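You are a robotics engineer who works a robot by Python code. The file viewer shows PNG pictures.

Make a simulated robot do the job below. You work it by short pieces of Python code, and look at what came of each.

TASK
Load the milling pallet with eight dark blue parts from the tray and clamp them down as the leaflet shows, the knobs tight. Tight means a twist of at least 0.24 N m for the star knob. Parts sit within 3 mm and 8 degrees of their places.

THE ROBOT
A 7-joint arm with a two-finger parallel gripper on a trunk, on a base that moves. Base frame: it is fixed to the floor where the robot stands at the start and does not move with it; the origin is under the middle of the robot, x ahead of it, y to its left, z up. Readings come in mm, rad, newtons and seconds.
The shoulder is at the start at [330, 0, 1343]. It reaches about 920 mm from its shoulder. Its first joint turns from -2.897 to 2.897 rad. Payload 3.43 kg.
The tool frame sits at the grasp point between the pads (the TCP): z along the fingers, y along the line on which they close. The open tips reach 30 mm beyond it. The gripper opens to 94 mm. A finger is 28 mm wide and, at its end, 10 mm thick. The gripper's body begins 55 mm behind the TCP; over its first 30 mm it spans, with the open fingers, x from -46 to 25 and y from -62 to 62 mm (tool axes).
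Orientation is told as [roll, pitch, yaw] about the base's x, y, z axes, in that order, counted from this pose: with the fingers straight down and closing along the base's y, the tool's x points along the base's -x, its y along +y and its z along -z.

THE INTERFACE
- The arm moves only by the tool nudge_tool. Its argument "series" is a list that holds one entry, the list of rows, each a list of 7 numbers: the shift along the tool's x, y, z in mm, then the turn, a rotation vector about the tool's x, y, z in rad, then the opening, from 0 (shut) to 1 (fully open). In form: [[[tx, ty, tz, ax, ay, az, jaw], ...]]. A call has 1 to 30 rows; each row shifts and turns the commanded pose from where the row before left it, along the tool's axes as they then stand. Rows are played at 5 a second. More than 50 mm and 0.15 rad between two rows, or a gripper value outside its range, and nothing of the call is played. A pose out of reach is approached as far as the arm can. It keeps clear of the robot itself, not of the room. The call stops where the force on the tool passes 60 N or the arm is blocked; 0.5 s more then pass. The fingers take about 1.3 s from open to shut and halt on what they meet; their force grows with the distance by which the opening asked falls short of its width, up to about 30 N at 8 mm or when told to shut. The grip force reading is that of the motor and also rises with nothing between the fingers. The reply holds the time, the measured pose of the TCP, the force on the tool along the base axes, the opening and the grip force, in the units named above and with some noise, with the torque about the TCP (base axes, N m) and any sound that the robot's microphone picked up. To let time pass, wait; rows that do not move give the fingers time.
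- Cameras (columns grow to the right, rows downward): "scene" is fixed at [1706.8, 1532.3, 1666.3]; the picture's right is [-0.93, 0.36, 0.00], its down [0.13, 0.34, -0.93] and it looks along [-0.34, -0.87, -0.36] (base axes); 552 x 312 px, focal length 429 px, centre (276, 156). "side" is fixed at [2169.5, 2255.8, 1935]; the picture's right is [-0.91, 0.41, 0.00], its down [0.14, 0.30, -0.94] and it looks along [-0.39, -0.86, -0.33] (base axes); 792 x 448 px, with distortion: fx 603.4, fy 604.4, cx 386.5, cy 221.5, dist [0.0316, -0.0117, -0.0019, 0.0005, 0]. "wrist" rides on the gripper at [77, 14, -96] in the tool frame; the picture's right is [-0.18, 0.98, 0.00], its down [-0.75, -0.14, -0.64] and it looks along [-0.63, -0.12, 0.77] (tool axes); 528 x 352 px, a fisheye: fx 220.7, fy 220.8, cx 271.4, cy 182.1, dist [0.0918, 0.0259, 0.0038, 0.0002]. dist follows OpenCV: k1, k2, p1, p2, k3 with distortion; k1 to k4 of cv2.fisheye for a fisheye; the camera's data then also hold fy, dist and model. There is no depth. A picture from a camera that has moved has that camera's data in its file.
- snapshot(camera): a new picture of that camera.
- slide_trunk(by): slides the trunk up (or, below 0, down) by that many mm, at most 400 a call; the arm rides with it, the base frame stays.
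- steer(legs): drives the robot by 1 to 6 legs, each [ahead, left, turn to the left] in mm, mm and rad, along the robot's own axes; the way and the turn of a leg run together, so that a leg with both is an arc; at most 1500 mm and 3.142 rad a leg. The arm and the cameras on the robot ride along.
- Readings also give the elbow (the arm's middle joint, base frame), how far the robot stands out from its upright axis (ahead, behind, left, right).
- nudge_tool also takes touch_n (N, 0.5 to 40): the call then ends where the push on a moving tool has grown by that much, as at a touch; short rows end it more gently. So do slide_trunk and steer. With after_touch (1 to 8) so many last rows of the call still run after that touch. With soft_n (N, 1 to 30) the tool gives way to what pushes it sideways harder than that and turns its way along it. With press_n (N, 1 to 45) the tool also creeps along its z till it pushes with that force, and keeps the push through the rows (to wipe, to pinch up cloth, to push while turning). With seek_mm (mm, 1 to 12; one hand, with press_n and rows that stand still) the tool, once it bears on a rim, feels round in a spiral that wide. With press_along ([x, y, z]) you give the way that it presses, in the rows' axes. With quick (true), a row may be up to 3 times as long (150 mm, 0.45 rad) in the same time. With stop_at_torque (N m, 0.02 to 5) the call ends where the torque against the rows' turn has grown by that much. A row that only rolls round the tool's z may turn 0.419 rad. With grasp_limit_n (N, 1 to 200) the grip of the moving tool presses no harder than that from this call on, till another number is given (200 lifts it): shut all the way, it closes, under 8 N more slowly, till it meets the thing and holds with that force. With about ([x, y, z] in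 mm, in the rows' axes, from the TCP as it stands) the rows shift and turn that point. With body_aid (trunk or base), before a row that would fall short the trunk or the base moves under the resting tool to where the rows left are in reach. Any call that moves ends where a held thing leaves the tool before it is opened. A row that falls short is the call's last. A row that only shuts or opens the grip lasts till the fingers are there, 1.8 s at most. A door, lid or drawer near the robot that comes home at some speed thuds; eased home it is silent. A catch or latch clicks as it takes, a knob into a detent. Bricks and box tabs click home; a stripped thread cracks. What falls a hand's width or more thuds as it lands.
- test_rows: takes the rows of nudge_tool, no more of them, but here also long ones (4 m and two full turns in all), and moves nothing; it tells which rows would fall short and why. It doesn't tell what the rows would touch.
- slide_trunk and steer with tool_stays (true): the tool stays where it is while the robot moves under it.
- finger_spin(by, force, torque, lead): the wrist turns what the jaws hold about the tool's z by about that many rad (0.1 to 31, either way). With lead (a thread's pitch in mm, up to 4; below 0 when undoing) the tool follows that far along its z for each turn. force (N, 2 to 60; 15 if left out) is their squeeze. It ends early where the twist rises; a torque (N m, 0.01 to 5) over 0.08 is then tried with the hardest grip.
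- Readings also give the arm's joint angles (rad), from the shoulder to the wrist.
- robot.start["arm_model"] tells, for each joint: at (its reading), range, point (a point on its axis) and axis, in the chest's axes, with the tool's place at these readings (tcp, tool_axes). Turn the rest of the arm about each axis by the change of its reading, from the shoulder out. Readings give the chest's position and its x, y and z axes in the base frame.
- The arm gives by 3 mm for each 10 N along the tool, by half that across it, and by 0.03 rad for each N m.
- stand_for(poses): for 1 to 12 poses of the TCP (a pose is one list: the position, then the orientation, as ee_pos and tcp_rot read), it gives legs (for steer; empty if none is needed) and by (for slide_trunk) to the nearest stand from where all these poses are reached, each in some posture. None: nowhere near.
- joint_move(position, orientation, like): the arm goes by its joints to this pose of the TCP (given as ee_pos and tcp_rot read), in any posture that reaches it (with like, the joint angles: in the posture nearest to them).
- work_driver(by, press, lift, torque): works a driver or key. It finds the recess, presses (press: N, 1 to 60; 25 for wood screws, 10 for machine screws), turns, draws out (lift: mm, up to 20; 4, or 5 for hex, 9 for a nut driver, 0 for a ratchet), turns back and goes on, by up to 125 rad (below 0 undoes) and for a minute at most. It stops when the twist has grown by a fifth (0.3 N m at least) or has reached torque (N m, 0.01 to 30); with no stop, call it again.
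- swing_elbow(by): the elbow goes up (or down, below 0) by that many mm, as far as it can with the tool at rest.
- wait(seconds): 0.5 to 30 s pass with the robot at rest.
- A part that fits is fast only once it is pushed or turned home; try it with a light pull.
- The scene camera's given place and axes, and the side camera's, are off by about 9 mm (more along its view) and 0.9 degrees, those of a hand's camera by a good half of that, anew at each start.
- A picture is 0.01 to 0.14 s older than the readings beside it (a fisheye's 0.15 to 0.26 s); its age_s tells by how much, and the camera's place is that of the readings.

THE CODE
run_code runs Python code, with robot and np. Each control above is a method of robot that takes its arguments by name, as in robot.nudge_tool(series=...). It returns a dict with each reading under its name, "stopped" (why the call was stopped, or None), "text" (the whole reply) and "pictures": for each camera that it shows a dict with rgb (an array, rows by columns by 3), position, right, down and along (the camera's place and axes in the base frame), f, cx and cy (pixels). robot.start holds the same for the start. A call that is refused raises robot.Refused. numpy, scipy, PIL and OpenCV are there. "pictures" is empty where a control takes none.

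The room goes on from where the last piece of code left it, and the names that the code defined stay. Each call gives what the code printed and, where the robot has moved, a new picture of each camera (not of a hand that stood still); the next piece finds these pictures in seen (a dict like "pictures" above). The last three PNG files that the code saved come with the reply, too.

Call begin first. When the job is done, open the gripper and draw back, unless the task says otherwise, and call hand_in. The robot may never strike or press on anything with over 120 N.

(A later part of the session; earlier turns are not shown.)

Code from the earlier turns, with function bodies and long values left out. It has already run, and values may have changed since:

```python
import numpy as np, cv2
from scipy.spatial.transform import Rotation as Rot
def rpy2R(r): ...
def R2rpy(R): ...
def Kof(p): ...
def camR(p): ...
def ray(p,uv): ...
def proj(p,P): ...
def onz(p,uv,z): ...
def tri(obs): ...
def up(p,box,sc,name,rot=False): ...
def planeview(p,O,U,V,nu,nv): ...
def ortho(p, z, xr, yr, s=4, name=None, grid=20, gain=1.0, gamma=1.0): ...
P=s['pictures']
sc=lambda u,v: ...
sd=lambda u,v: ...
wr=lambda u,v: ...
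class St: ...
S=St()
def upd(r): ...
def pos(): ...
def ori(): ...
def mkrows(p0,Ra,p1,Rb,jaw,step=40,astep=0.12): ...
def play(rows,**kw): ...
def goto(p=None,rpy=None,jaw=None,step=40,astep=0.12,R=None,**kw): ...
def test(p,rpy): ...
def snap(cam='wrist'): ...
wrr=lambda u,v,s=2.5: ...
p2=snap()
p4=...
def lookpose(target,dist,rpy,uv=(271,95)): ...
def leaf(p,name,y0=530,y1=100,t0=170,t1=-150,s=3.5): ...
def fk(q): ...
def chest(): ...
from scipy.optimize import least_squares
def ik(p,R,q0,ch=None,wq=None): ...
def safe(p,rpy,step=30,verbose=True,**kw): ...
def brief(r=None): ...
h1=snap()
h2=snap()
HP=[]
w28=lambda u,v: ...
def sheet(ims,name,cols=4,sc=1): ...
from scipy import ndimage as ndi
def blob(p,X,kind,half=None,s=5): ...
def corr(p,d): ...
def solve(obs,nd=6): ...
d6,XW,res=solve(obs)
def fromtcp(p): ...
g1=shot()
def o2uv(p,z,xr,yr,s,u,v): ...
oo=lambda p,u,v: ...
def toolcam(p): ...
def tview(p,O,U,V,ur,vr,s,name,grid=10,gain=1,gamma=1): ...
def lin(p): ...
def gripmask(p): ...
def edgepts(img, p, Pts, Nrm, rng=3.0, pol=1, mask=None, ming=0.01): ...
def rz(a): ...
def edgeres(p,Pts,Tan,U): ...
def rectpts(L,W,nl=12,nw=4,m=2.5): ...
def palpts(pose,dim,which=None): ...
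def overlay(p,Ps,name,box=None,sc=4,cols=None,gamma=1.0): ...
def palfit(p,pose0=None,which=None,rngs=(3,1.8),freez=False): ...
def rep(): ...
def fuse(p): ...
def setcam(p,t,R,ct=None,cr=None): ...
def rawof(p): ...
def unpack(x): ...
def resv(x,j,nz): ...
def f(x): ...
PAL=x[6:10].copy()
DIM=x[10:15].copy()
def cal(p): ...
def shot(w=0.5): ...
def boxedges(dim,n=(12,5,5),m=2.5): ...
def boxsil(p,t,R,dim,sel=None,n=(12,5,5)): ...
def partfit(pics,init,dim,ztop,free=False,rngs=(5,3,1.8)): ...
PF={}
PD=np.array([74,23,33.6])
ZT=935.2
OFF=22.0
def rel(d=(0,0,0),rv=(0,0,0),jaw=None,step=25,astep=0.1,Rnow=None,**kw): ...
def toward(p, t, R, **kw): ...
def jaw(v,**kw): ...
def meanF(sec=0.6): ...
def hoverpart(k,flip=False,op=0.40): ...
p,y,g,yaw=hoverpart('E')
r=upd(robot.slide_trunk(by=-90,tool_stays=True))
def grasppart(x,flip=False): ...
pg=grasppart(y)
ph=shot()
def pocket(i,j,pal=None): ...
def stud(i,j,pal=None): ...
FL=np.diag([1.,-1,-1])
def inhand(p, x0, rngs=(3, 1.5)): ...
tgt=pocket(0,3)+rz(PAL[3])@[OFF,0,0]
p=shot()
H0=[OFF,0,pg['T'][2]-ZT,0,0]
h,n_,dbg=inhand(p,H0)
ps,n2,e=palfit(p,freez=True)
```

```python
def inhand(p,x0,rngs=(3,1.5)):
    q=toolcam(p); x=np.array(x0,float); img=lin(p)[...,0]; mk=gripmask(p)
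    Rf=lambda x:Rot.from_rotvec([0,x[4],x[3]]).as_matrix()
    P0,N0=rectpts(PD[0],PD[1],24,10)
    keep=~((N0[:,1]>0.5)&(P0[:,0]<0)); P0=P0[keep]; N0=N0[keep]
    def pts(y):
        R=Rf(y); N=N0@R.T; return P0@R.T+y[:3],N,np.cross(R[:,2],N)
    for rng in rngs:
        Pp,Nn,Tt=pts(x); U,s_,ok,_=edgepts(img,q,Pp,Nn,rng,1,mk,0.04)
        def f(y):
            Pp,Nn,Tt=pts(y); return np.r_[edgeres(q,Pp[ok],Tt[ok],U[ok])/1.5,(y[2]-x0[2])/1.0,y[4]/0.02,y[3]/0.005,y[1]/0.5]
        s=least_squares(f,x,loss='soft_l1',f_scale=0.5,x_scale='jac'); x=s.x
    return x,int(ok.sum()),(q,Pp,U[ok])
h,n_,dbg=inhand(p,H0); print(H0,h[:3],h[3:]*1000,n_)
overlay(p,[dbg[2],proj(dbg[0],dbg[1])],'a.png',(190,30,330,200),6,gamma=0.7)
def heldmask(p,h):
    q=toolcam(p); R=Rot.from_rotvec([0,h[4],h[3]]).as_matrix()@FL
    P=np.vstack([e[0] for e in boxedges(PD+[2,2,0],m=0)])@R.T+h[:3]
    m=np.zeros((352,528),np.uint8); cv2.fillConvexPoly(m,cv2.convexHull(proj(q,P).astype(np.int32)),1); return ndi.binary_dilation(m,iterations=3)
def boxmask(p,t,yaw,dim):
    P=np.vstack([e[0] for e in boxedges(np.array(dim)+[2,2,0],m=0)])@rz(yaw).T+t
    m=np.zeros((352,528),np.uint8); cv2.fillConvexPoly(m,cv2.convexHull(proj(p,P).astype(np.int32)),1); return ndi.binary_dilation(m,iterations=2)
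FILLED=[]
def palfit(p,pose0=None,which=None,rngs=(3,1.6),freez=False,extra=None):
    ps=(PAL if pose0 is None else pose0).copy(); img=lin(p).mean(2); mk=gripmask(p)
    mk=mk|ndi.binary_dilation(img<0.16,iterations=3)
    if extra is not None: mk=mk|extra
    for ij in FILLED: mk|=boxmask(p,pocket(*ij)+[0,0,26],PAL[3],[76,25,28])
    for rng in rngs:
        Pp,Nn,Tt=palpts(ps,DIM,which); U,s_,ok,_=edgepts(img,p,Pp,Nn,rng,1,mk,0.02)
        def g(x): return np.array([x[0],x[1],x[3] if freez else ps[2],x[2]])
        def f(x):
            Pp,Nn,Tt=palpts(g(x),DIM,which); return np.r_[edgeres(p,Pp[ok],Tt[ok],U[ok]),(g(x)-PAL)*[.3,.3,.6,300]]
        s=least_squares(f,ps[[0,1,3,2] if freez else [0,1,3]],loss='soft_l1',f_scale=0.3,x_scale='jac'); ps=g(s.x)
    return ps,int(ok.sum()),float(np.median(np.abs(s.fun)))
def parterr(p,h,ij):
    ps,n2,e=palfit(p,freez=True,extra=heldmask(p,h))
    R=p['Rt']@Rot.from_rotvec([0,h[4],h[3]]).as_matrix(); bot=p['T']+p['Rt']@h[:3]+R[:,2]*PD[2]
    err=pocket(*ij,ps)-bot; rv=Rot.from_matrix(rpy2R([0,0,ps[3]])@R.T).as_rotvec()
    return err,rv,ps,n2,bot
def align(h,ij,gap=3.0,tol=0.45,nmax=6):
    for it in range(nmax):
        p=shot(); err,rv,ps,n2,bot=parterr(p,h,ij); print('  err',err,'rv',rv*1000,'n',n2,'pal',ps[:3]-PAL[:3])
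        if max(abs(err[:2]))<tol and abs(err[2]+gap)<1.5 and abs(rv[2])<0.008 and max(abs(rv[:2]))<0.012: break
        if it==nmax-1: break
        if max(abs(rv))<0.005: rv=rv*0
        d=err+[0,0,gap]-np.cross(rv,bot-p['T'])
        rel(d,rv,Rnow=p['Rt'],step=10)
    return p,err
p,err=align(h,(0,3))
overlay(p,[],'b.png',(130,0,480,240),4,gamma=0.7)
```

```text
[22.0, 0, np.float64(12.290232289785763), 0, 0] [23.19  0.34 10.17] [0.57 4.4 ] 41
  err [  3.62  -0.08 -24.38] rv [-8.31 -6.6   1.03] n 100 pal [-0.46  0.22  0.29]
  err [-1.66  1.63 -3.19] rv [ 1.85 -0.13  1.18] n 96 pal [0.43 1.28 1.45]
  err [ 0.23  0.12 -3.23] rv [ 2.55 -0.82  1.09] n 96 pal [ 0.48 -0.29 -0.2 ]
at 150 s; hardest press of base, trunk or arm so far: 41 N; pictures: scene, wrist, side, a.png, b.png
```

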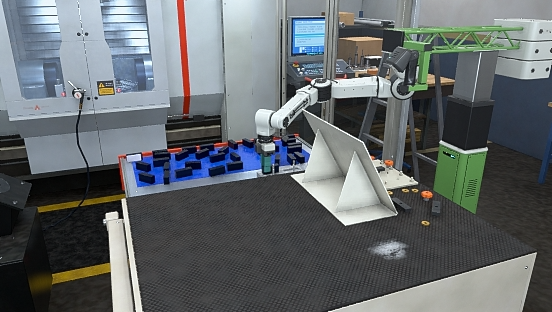

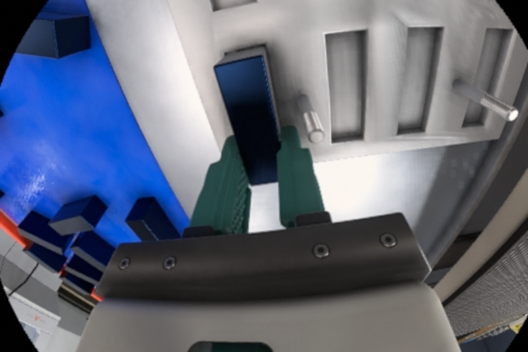

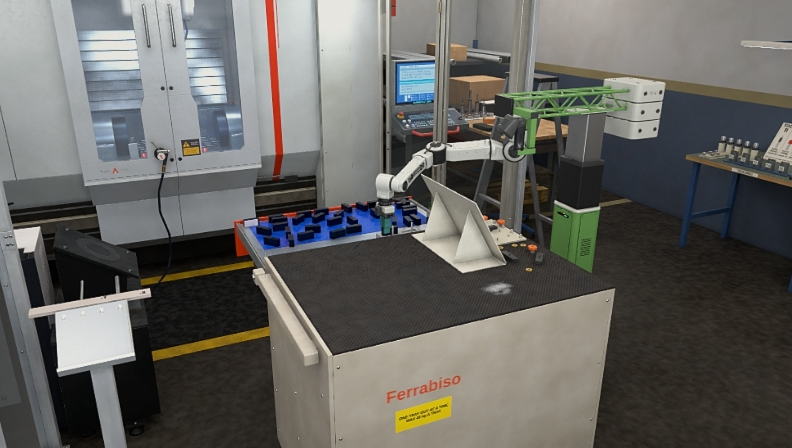

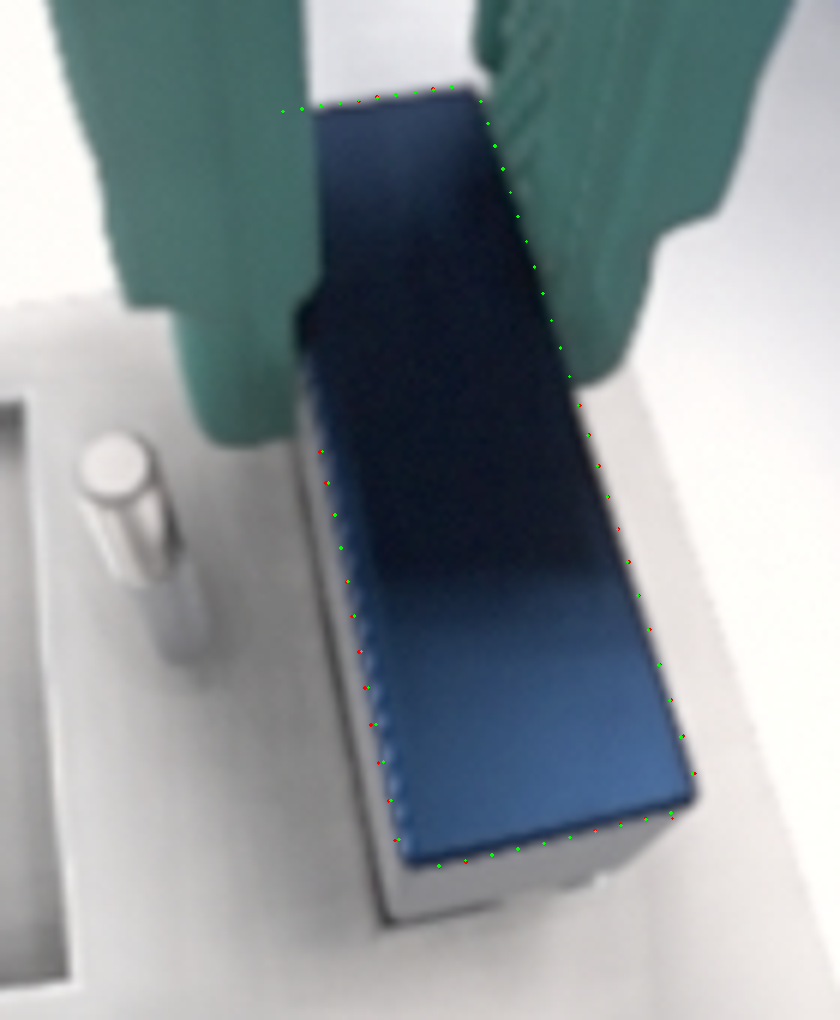

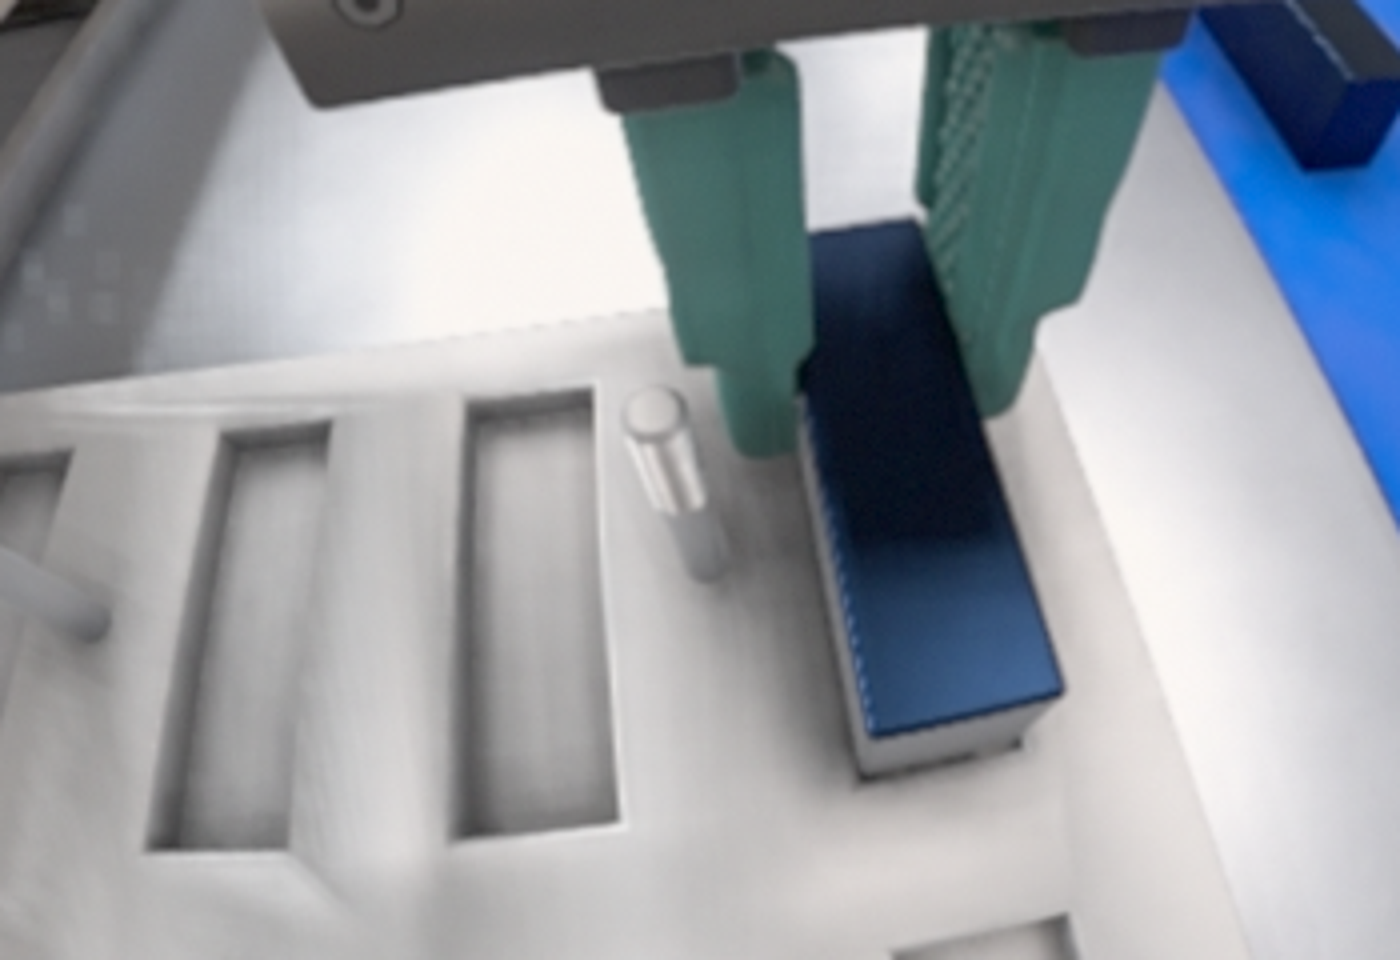

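```python
for dims in ([74,23],[74.6,23.5],[75,24],[75.5,24]):
    PD=np.array(dims+[33.6]); hh,n_,dbg=inhand(p,H0); print(dims,hh[:3],hh[3:]*1000,parterr(p,hh,(0,3))[0])
PD=np.array([74.8,23.6,33.8]); h,_,_=inhand(p,H0)
p,err=align(h,(0,3))
r=rel((0,0,-16),step=2,touch_n=4); brief()
p=shot(); err,rv,ps,n2,bot=parterr(p,h,(0,3)); print(err,rv*1000,S.last['mean force'],inhand(p,H0)[0])
overlay(p,[],'b.png',(130,0,480,240),4,gamma=0.7)
```

```text
[74, 23] [23.14  0.25 10.35] [0.1  2.09] [ 0.1   0.2  -3.05]
[74.6, 23.5] [22.63  0.07 11.58] [-0.03 -3.58] [-0.61  0.35 -1.82]
[75, 24] [22.28 -0.06 12.4 ] [-0.27 -8.51] [-1.13  0.45 -1.  ]
[75.5, 24] [22.03 -0.1  12.66] [-0.06 -2.09] [-1.17  0.49 -0.74]
  err [-0.74  0.37 -1.25] rv [2.15 7.37 0.36] n 96 pal [ 0.41 -0.31 -0.16]
  err [ 0.04 -0.14 -2.4 ] rv [-1.38  0.59  0.6 ] n 99 pal [ 0.34 -0.37  0.75]
t 153.4 pos [1127.8, -115.8, 960.0] rot [0.0, 0.004, 0.051] F [0.2, 0.3, -0.4] T [-0.02, -0.02, 0.02] w 23.4 g 30.1 q [0.471, 1.517, -1.812, 1.14, 1.625, -1.33, 0.606] elb [811.8, -228.1, 1240.3]
   | stopped in row 8: the force on the tool changed by as much as was asked; the commanded pose now lies on the row's line, as far along as the tool got
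[-0.43 -0.01  8.34] [-0.82  0.49  0.38] [-0.18, 0.03, -1.5] [22.45 -0.04 11.97 -0.   -0.  ]
at 154 s; hardest press of base, trunk or arm so far: 41 N; pictures: scene, wrist, side, b.png
```

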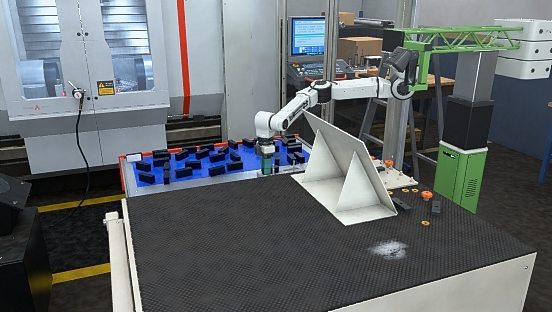

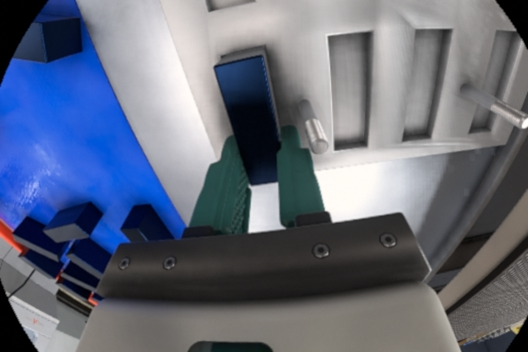

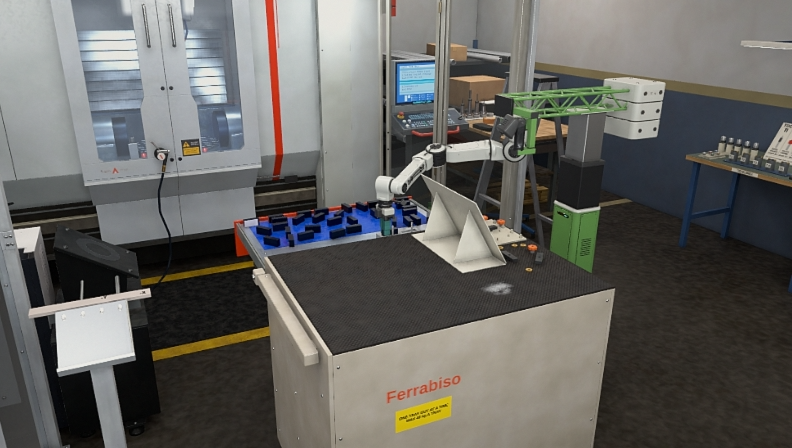

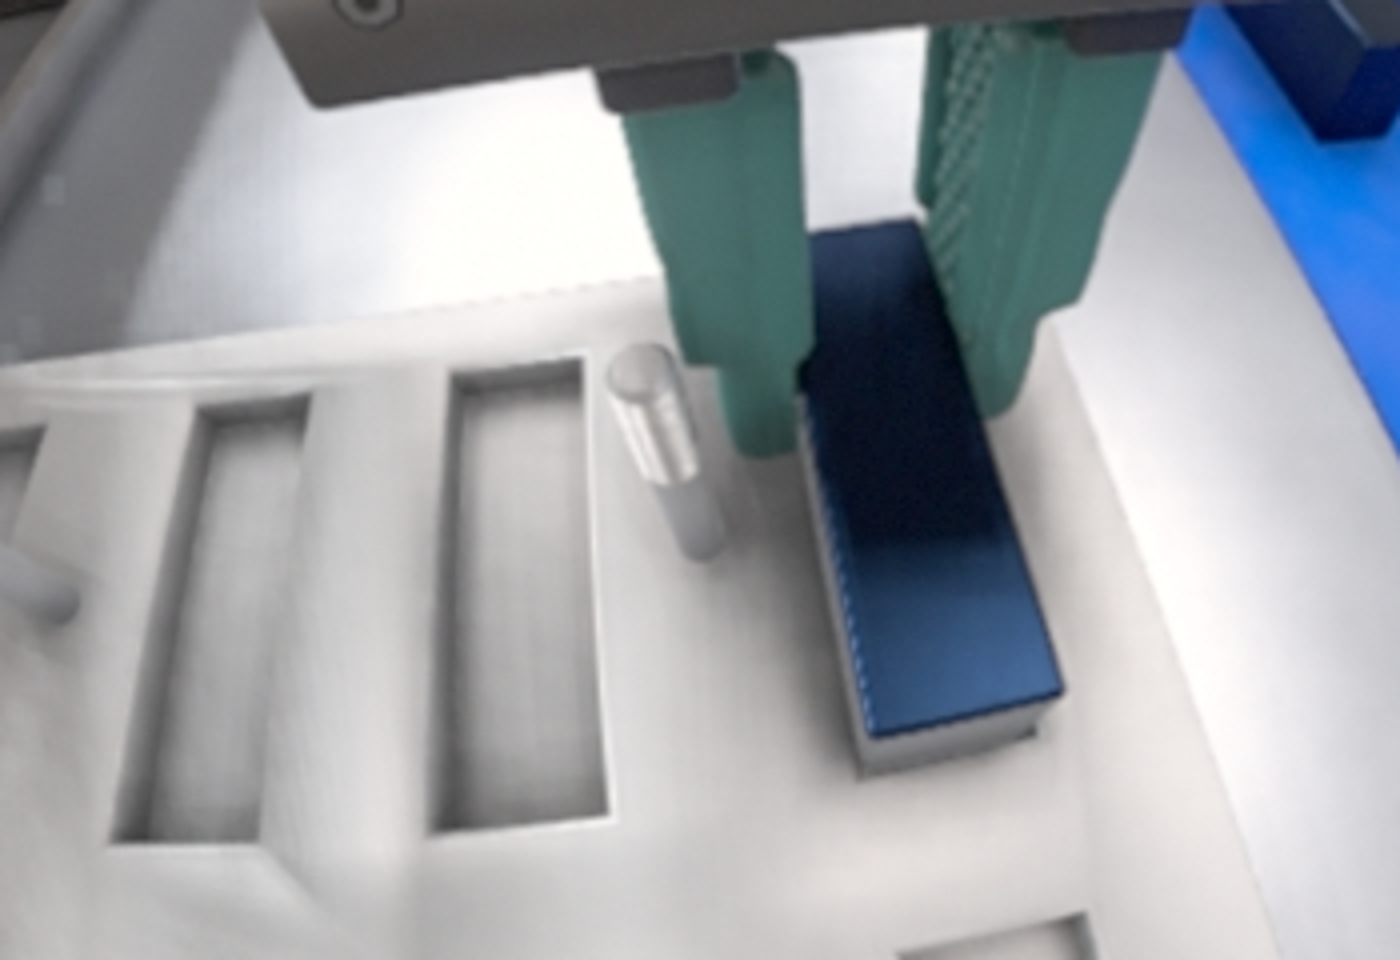

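```python
def release(op=0.34,up_=60):
    jaw(op); rel((0,0,25),step=8); rel((0,0,up_),step=30)
release(); FILLED.append((0,3)); brief()
p=shot(); overlay(p,[],'a.png',(130,0,480,240),4,gamma=0.7)
# calibrate fixed cameras by rotation from known points
sP=[XW['wB'],XW['wC'],XW['wD'],stud(0,1)+[0,0,54],stud(1,1)+[0,0,54],XW['k1']+[0,0,2],XW['k2']+[0,0,2]]
s6=lambda u,v:(240+u/6-.5,40+v/6-.5)
sU=[s6(993,902),s6(1050,903),sc(1301,532),s6(200,745),s6(325,720),s6(1120,925),s6(895,735)]
def f(d): return np.r_[(proj(corr(P['scene'],d),sP)-sU).ravel(),d[:3]/15]
s=least_squares(f,np.zeros(6),x_scale='jac'); SC=corr(P['scene'],s.x); print(s.x,s.fun)
c,Rc=np.array([469.6,-89.8,1267.9]),rz(-0.018)
a,b,pts,axs=fk([0.497,1.573,-1.803,1.192,1.665,-1.351,0.62]); off=np.array([1125.9,-117.3,991])-(Rc@a+c); Wc=Rc@pts[5]+c+off; ax6=Rc@axs[5]; print(Wc,ax6,off)
for d in (-60,-40,0,40,60,80,100,120,-80,-100,-120): print(d,(proj(SC,Wc+d*ax6)[0]+.5-[240,40])*6)
print('leaflet TR',tri([(cal(p4),wrr(912,460)),(SC,s6(372,412))]))
print('leaflet BR',tri([(cal(h1),w28(932,684)),(cal(h2),w28(1328,629)),(cal(HP[2]),w28(804,469))]))
print('leaflet TR2',tri([(cal(p4),wrr(912,460)),(cal(h2),w28(1318,97))]))
print('base plate',tri([(cal(g1),w28(391,719)),(cal(p2),wrr(521,597))]))
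```

```text
t 156.6 pos [1129.9, -116.5, 1044.1] rot [0.0, 0.002, 0.051] F [-0.2, 0.1, 0.5] T [0.01, -0.01, -0.01] w 32.2 g 0.1 q [0.501, 1.618, -1.712, 1.192, 1.67, -1.457, 0.62] elb [810.0, -239.5, 1285.8]
[-6.25  2.42  3.27  0.01 -0.   -0.01] [-0.14  0.32  0.06  0.11 -0.37  0.35  0.12 -0.26  0.05  0.58  0.05 -0.55  0.26 -0.53 -0.42  0.16  0.22]
[1125.67 -118.73 1195.99] [ 0.62 -0.79 -0.  ] [-0.71  2.86  2.67]
-60 [229.44 450.1 ]
-40 [204.58 446.25]
0 [155.65 438.66]
40 [107.76 431.23]
60 [ 84.19 427.58]
80 [ 60.87 423.96]
100 [ 37.79 420.38]
120 [ 14.95 416.84]
-80 [254.57 454.  ]
-100 [279.97 457.94]
-120 [305.66 461.92]
leaflet TR (array([1063.78,  108.44, 1264.34]), [0.04, 0.02])
leaflet BR (array([ 913.21,  110.62, 1006.65]), [0.5, 0.22, 0.2])
leaflet TR2 (array([1066.54,  107.95, 1264.76]), [0.84, 0.85])
base plate (array([1104.62,  108.68, 1004.71]), [0.54, 0.32])
at 157 s; hardest press of base, trunk or arm so far: 41 N; pictures: scene, wrist, side, a.png
```

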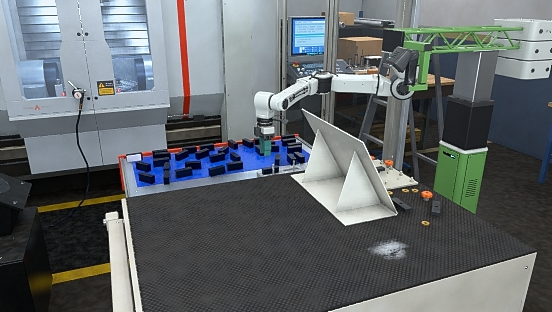

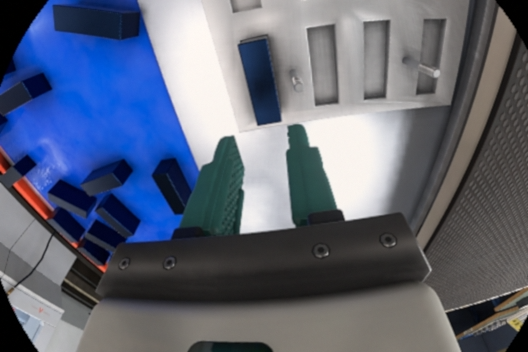

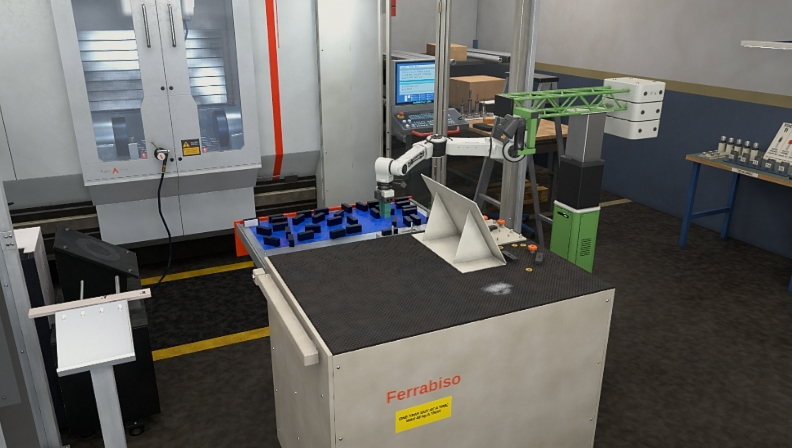

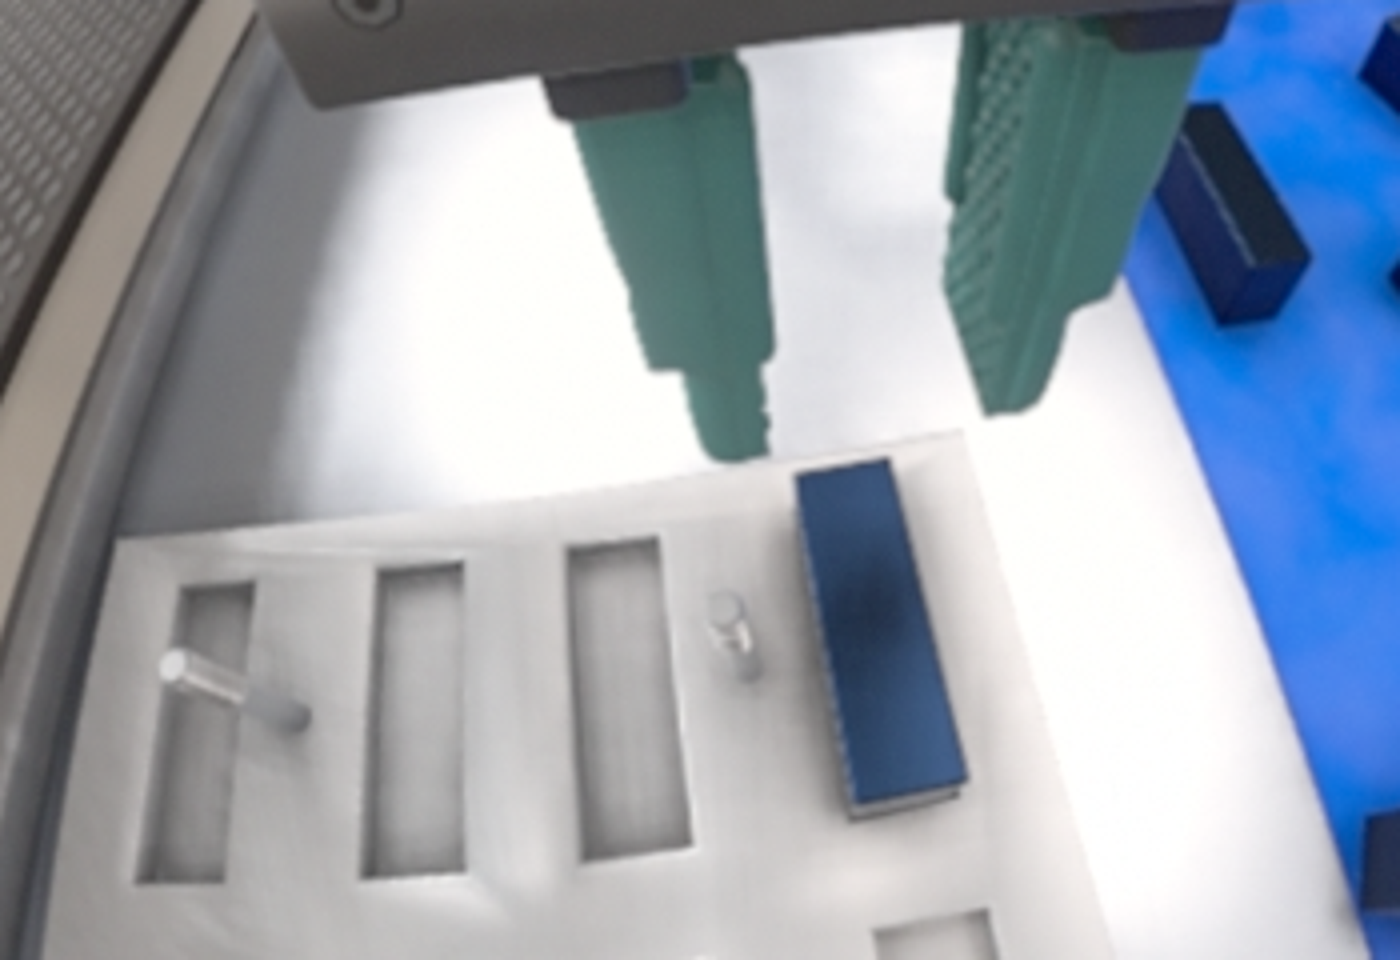

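```python
safe([1000,-250,1120],[0,0,0])
r=upd(robot.slide_trunk(by=130)); brief()
safe([980,-280,1290],[0,-0.5,-0.4])
qa=np.array(S.last['joint angles']); qf=qa.copy(); qf[4]-=np.pi; qf[5]*=-1; qf[6]-=np.pi; print(qf)
c,Rc=chest()
for t in np.linspace(0,1,7):
    a,b,pts,_=fk(qa+(qf-qa)*t); print(Rc@a+c)
```

```text
t 159.0 pos [999.9, -250.4, 1119.0] rot [0.0, 0.0, 0.002] F [0.6, 0.5, 0.2] T [-0.01, -0.01, 0.04] w 32.2 g 0.0 q [1.037, 1.778, -1.602, 1.763, 1.77, -1.499, 0.702] elb [680.6, -385.0, 1341.5]
t 161.0 pos [998.9, -250.4, 1249.6] rot [0.0, 0.002, 0.002] F [0.0, -0.1, 0.9] T [0.03, 0.0, -0.04] w 32.2 g 0.1 q [1.035, 1.782, -1.604, 1.761, 1.773, -1.499, 0.7] elb [684.0, -385.7, 1473.6]
t 162.9 pos [979.5, -280.1, 1289.8] rot [0.004, -0.498, -0.404] F [0.1, 0.9, -0.2] T [0.0, -0.01, 0.02] w 32.2 g 0.1 q [1.293, 1.813, -1.597, 2.168, 1.265, -1.276, 1.361] elb [598.7, -430.6, 1486.0]
[ 1.29  1.81 -1.6   2.17 -1.88  1.28 -1.78]
[ 980.78 -279.92 1290.84]
[1053.81 -220.66 1393.72]
[1038.01 -120.18 1472.77]
[ 961.88  -29.53 1464.92]
[ 888.56   -8.33 1374.09]
[ 865.49  -79.7  1269.38]
[ 889.25 -211.39 1230.44]
at 163 s; hardest press of base, trunk or arm so far: 41 N; pictures: scene, wrist, side
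```

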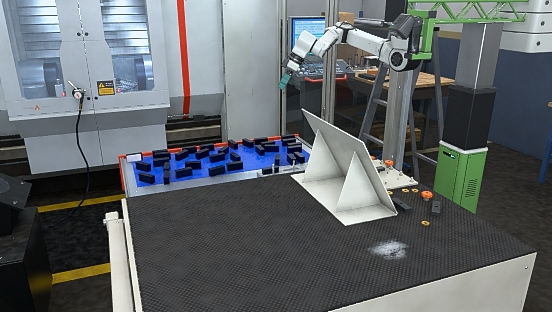

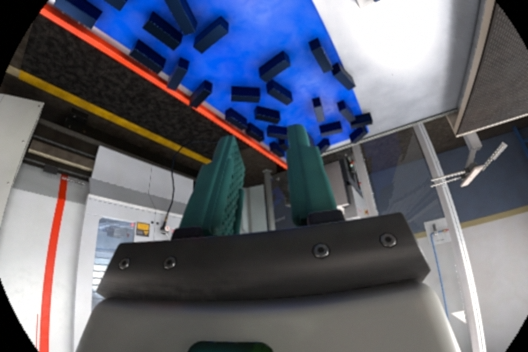

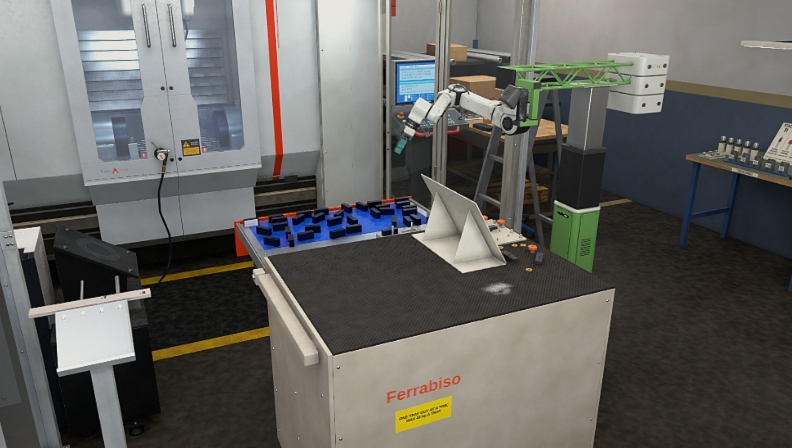

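```python
qf,e,el=ik(pos(),ori(),qf); print(qf,e,el)
ch=(np.array([469.6,-89.8,1270.]),rz(-0.018))
for t_,yw in [((1120,55,960),0.05),((1125,-115,960),0.05),((1020,50,960),0.05),((883,-487,946),0.05),((1050,-443,946),-1.53),((820,-272,946),-2.06),((750,116,1050),0),((1100,25,1000),1.6)]:
    print(t_,ik(t_,rpy2R([0,0,yw]),[0.7,1.6,-1.7,1.2,-1.5,1.4,-2.3 if yw<1 else 2.3],ch))
try:
    r=upd(robot.joint_move(position=[float(v) for v in pos()],orientation=S.last['tcp_rot'],like=[float(x) for x in qf])); brief()
except robot.Refused as e: print('refused',e)
```

```text
[ 1.26  1.81 -1.53  1.77 -1.73  1.26 -2.17] 0.0010125619952875847 [ 612.4  -421.53 1488.08]
(1120, 55, 960) (array([ 0.13,  1.46, -1.72,  0.59, -1.51,  1.39, -2.75]), 0.003475150868585036, array([ 838.68, -108.06, 1221.87]))
(1125, -115, 960) (array([ 0.43,  1.46, -1.73,  0.68, -1.51,  1.38, -2.96]), 0.0027082327790160813, array([ 816.74, -217.23, 1224.06]))
(1020, 50, 960) (array([ 0.4 ,  1.49, -1.77,  1.23, -1.58,  1.36, -2.36]), 0.00024540802145176264, array([ 822.26, -204.93, 1234.76]))
(883, -487, 946) (array([ 1.38,  1.66, -2.02,  1.45, -1.57,  1.11, -3.  ]), 68.20006972073243, array([ 568.26, -448.83, 1287.46]))
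(1050, -443, 946) (array([ 0.81,  1.43, -1.73,  0.4 , -1.48,  1.38, -2.03]), 0.002747606375504597, array([ 743.88, -335.1 , 1211.23]))
(820, -272, 946) (array([ 1.43,  1.47, -1.83,  1.91, -1.75,  1.36, -0.58]), 0.003037747439825987, array([ 552.17, -450.43, 1224.89]))
(750, 116, 1050) (array([ 0.39,  1.66, -1.68,  2.13, -1.55,  1.43, -1.43]), 0.0019439543731797292, array([ 823.54, -202.63, 1299.98]))
(1100, 25, 1000) (array([ 0.29,  1.53, -1.72,  0.84, -1.5 ,  1.43,  2.08]), 0.0014756364929811353, array([ 833.9 , -165.35, 1248.73]))
t 168.9 pos [979.4, -279.7, 1289.3] rot [0.006, -0.495, -0.407] F [0.1, -0.5, 0.0] T [0.0, -0.01, 0.0] w 32.2 g 0.1 q [1.253, 1.822, -1.534, 1.765, -1.719, 1.257, -2.166] elb [611.8, -419.5, 1490.4]
at 169 s; hardest press of base, trunk or arm so far: 41 N; pictures: scene, wrist, side
```

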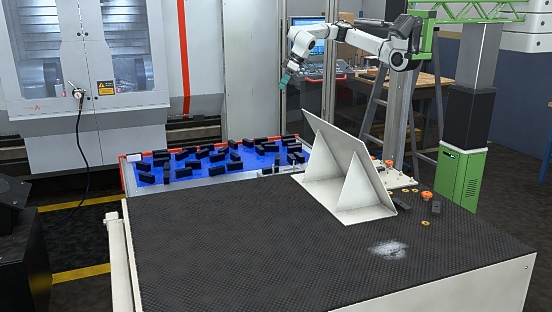

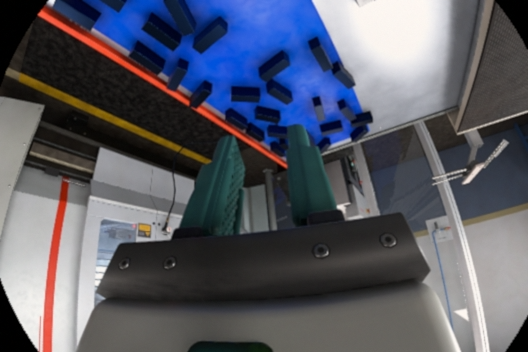

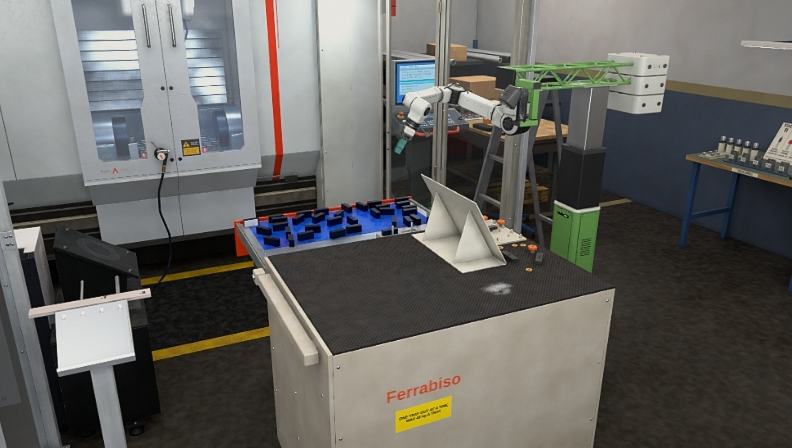

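```python
safe([930,-220,1230],[0,0,-0.4])
r=upd(robot.steer(legs=[[70,-50,0]])); brief(); print(r['robot x, y, heading'],r['chest position'])
r=upd(robot.slide_trunk(by=-110)); brief(); print(r['chest position'])
PD=np.array([74.8,23.6,33.8])
FILLED=[(0,3)]
res=[]
for q in ([1030,-90,1100],[1050,-50,1070],[1020,-60,1060]):
    safe(q,[0,0,0.0]); p=shot(); ps,n2,e=palfit(p,rngs=(6,3,1.6),freez=True); print(ps,ps[3],n2,e); res.append(ps)
up(robot.snapshot(camera='scene')['pictures']['scene'],(240,40,450,200),6,'b.png')
```

```text
t 170.4 pos [931.4, -220.0, 1229.4] rot [-0.003, -0.005, -0.399] F [0.3, 0.6, 0.5] T [0.0, 0.0, 0.01] w 32.2 g 0.1 q [1.119, 1.737, -1.637, 1.663, -1.417, 1.491, -2.22] elb [660.4, -406.6, 1452.0]
t 171.5 pos [999.7, -269.7, 1228.3] rot [-0.002, -0.005, -0.399] F [0.8, -0.1, -0.2] T [0.05, 0.03, 0.01] w 32.2 g 0.0 q [1.119, 1.737, -1.635, 1.665, -1.417, 1.489, -2.22] elb [729.9, -457.1, 1455.4]
[207.0, -137.6, -0.011] [538.4, -141.4, 1396.4]
t 173.3 pos [1000.1, -270.0, 1119.0] rot [-0.002, -0.008, -0.4] F [0.5, -0.2, 0.5] T [0.01, 0.02, -0.05] w 32.2 g 0.0 q [1.119, 1.74, -1.634, 1.663, -1.415, 1.491, -2.22] elb [726.5, -457.8, 1346.0]
[537.9, -142.0, 1285.3]
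t 175.2 pos [1029.4, -88.7, 1098.6] rot [-0.002, 0.005, 0.001] F [-0.6, 0.7, 0.3] T [0.01, 0.01, -0.02] w 32.2 g 0.0 q [0.707, 1.702, -1.66, 1.6, -1.44, 1.484, -2.274] elb [837.9, -355.8, 1331.0]
[1051.19  -33.81  920.3     0.05] 0.05020790904087927 209 0.16697681509407286
t 176.6 pos [1049.6, -51.1, 1074.1] rot [-0.003, -0.003, -0.002] F [0.4, 0.3, 0.0] T [0.04, 0.01, 0.03] w 32.2 g 0.0 q [0.592, 1.66, -1.696, 1.499, -1.477, 1.454, -2.257] elb [860.1, -317.9, 1314.1]
[1050.62  -33.57  921.55    0.05] 0.051075729258983814 203 0.17624025834857182
t 177.8 pos [1021.0, -60.6, 1057.8] rot [0.002, 0.004, -0.001] F [-0.2, -0.3, 0.2] T [0.06, -0.01, -0.01] w 32.2 g 0.1 q [0.653, 1.648, -1.712, 1.618, -1.497, 1.428, -2.201] elb [850.1, -340.6, 1308.9]
[1051.23  -32.78  920.65    0.05] 0.05040308445375399 204 0.1659213103040077
at 178 s; hardest press of base, trunk or arm so far: 41 N; pictures: scene, wrist, side, b.png
```

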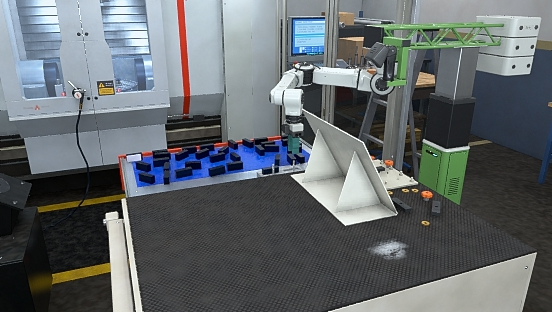

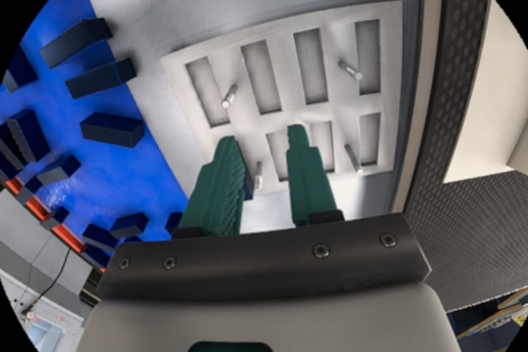

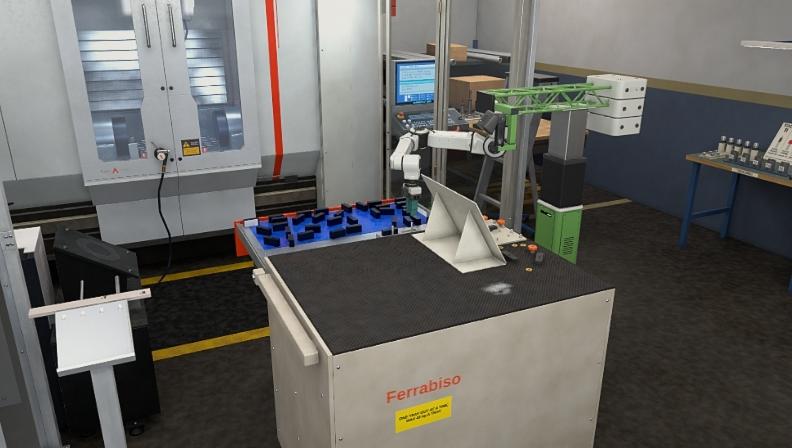

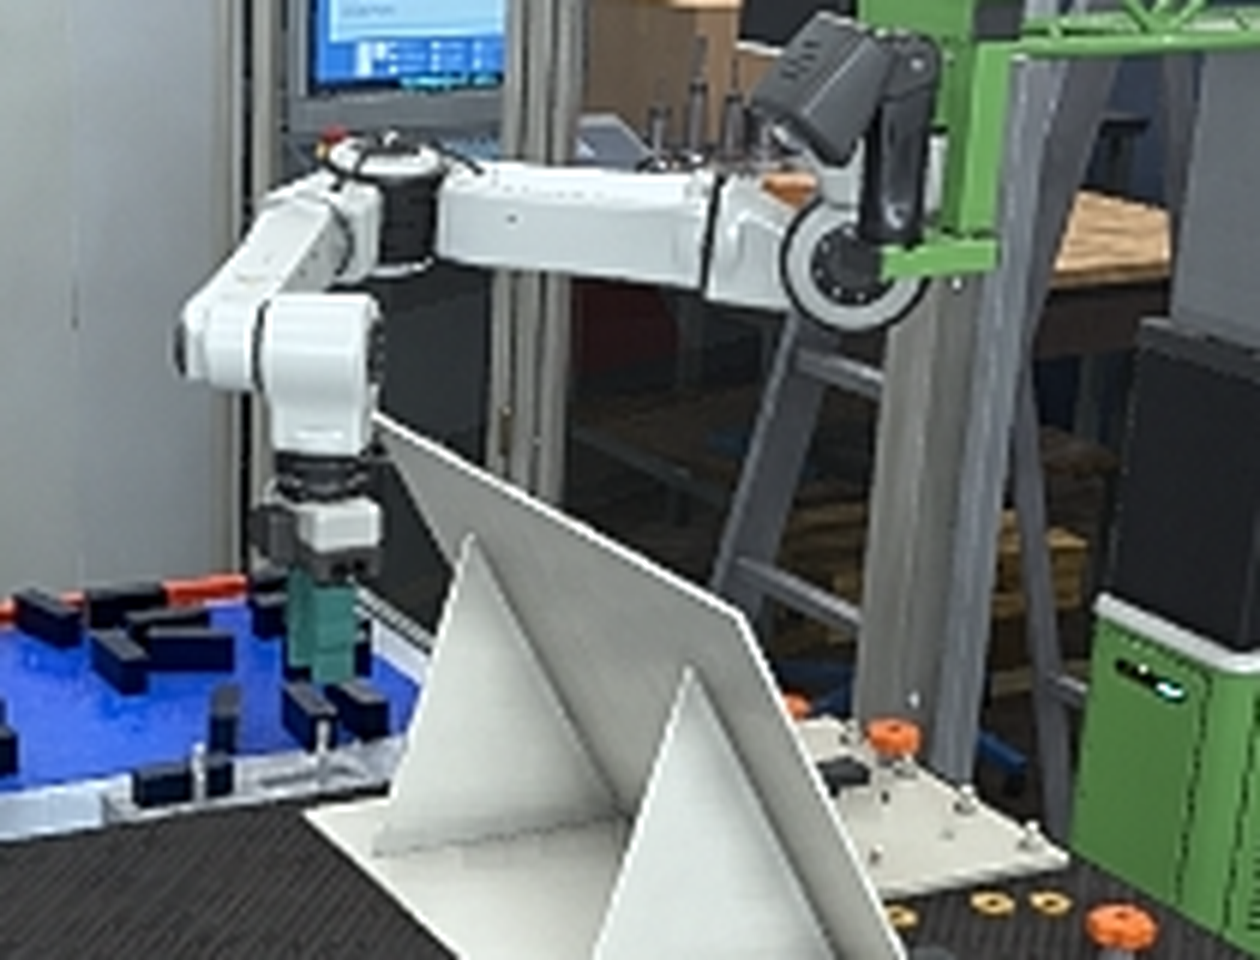

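```python
PDS=np.array([74,23,33.6])
def ynorm(a): 
    while a>0.3: a-=np.pi
    while a<0.3-np.pi: a+=np.pi
    return a
def pickpart(k,op=0.40):
    x=PF[k][0].copy(); x[2]=ynorm(x[2]); u=np.array([np.cos(x[2]),np.sin(x[2]),0]); g=np.r_[x[:2],0]+OFF*u
    if pos()[2]<1035: rel((0,0,1045-pos()[2]))
    safe(g+[0,0,1045],[0,0,x[2]],jaw=op,step=40,astep=0.13,verbose=False)
    safe(g+[0,0,995],[0,0,x[2]],verbose=False)
    p=shot(); y,_,e=partfit([p],x[:3],PDS,ZT,rngs=(3,1.8)); print(k,'fit',y[:3],'was',x[:3],e)
    assert np.linalg.norm(y[:2]-x[:2])<3 and abs(y[2]-x[2])<0.05
    yaw=y[2]; u=np.array([np.cos(yaw),np.sin(yaw),0]); g=np.r_[y[:2],0]+OFF*u; R=rpy2R([0,0,yaw])
    toward(p,g+[0,0,972],R,step=15)
    p=shot(); r=toward(p,g+[0,0,ZT+30-19],R,touch_n=5,step=10)
    if r['stopped']: brief(); raise RuntimeError('touch')
    p=shot(); d=p['T']-g-[0,0,ZT+11]
    if max(abs(d[:2]))>1.2: toward(p,g+[0,0,ZT+11],R); p=shot()
    print('before',p['T']-g,1000*(R2rpy(p['Rt'])-[0,0,yaw])); F0=np.array(S.last['mean force'])
    jaw(0.0); rel((0,0,25),step=10); F=meanF(); print('lifted w',S.last['width'],'dF',F-F0)
    assert 22<S.last['width']<25
    rel((0,0,1045-pos()[2]))
    return [OFF,0,p['T'][2]-ZT,0,0]
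def parterr(p,h,ij,roll=0):
    ps,n2,e=palfit(p,freez=True,extra=heldmask(p,h))
    R=p['Rt']@Rot.from_rotvec([0,h[4],h[3]]).as_matrix(); bot=p['T']+p['Rt']@h[:3]+R[:,2]*PD[2]
    err=pocket(*ij,ps)-bot; rv=Rot.from_matrix(rpy2R([roll,0,ps[3]])@R.T).as_rotvec()
    return err,rv,ps,n2,bot
def align(h,ij,gap=3.0,tol=0.45,nmax=7,roll=0):
    for it in range(nmax):
        p=shot(); err,rv,ps,n2,bot=parterr(p,h,ij,roll); print('  err',err,'rv',rv*1000,'n',n2,'pal',ps[:3]-PAL[:3])
        if max(abs(err[:2]))<tol and abs(err[2]+gap)<1.5 and abs(rv[2])<0.008 and max(abs(rv[:2]))<0.012: break
        if it==nmax-1: break
        if max(abs(rv))<0.005: rv=rv*0
        d=err+[0,0,gap]-np.cross(rv,bot-p['T'])
        if abs(d[2])<5: d=d*0.85
        rel(d,rv,Rnow=p['Rt'],step=10)
    return p,err
def overpocket(H0,ij,roll=0):
    tgt=pocket(*ij)+rz(PAL[3])@[OFF,-roll*60,0]
    if tgt[1]>-10: safe([tgt[0],-60,1045],[0,0,PAL[3]],verbose=False,step=40,astep=0.13)
    safe(np.r_[tgt[:2],1045],[roll,0,PAL[3]],verbose=False,step=25,astep=0.13)
    p=shot(); toward(p,np.r_[tgt[:2],990],rpy2R([roll,0,PAL[3]]),step=15,touch_n=5)
    assert not S.last['stopped'], S.last['stopped']
    p=shot(); h,n_,dbg=inhand(p,H0); print('inhand',h[:3],h[3:]*1000,n_)
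    return h
def insert(h,ij,roll=0):
    p,err=align(h,ij,roll=roll,gap=3+12*abs(roll))
    r=rel((0,0,-16),step=2,touch_n=4); brief()
    p=shot(); h2=inhand(p,h)[0]; err,rv,ps,n2,bot=parterr(p,h,ij,roll); print('final',err,rv*1000,S.last['mean force'],h2-h)
    return err[2]>6.3,p
def place(H0,ij,roll=0):
    h=overpocket(H0,ij,roll); ok,p=insert(h,ij,roll); S.h=h
    if ok: release(); FILLED.append(ij); brief()
    else: print('NOT SEATED')
    return ok
H0=pickpart('D'); ok=place(H0,(0,2))
p=shot(); overlay(p,[],'a.png',(130,0,480,240),4,gamma=0.7)
```

```text
Traceback (most recent call last):
  File "code43", line 57, in <module>
    H0=pickpart('D'); ok=place(H0,(0,2))
  File "code43", line 11, in pickpart
    p=shot(); y,_,e=partfit([p],x[:3],PDS,ZT,rngs=(3,1.8)); print(k,'fit',y[:3],'was',x[:3],e)
                    ~~~~~~~^^^^^^^^^^^^^^^^^^^^^^^^^^^^^^^
  File "code33", line 36, in partfit
    s=least_squares(f,x if free else x[:3],loss='soft_l1',f_scale=0.4,x_scale='jac'); x[:len(s.x)]=s.x
  File "code33", line 35, in f
    return np.concatenate(out)
           ~~~~~~~~~~~~~~^^^^^
ValueError: need at least one array to concatenate
at 184 s; hardest press of base, trunk or arm so far: 41 N; pictures: scene, wrist, side
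```

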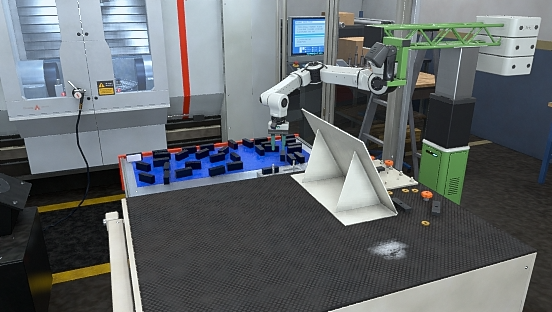

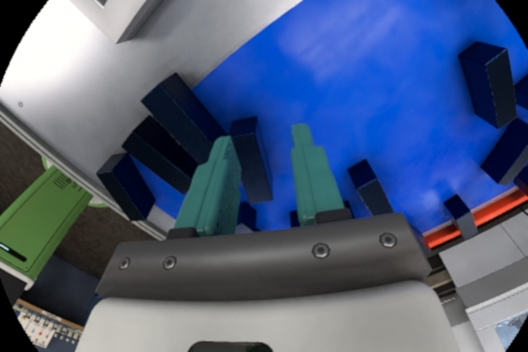

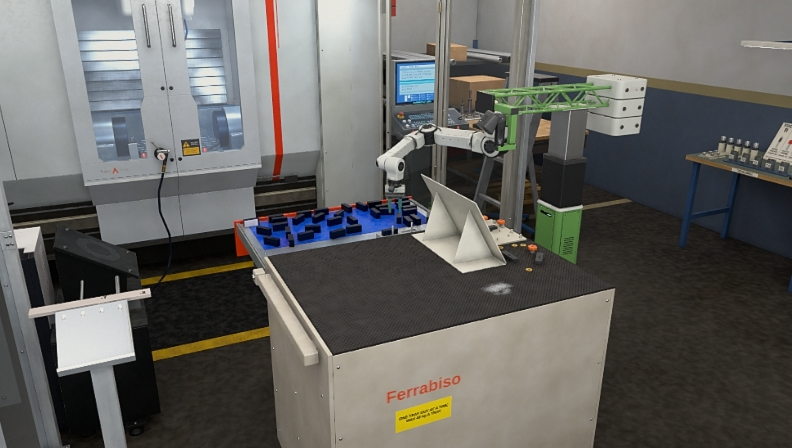

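```python
brief(); p=shot(); print(p['T'],R2rpy(p['Rt']),PF['D'])
ortho(p,935,(760,1120),(-520,-130),3.2,'a.png',gain=1.3,gamma=0.55)
up(robot.snapshot(camera='scene')['pictures']['scene'],(200,120,340,190),9,'b.png')
up(P['scene'],(200,120,340,190),9,'c.png')
```

```text
t 184.0 pos [1003.3, -282.5, 993.9] rot [0.0, 0.003, -2.01] F [0.1, 0.0, -1.0] T [-0.02, 0.01, 0.01] w 37.4 g 0.0 q [1.091, 1.613, -1.854, 1.604, -1.536, 1.283, -0.641] elb [737.3, -455.9, 1291.1]
   | mean force: [-0.22, -0.02, 0.05]
[1003.07 -283.1   994.6 ] [ 0.    0.   -2.01] (array([1014.97, -264.55,    1.13,   74.03,   22.62,   33.81,  934.9 ]), 8, 0.27911869999630323)
at 185 s; hardest press of base, trunk or arm so far: 41 N; pictures: scene, wrist, side, a.png, b.png, c.png
```

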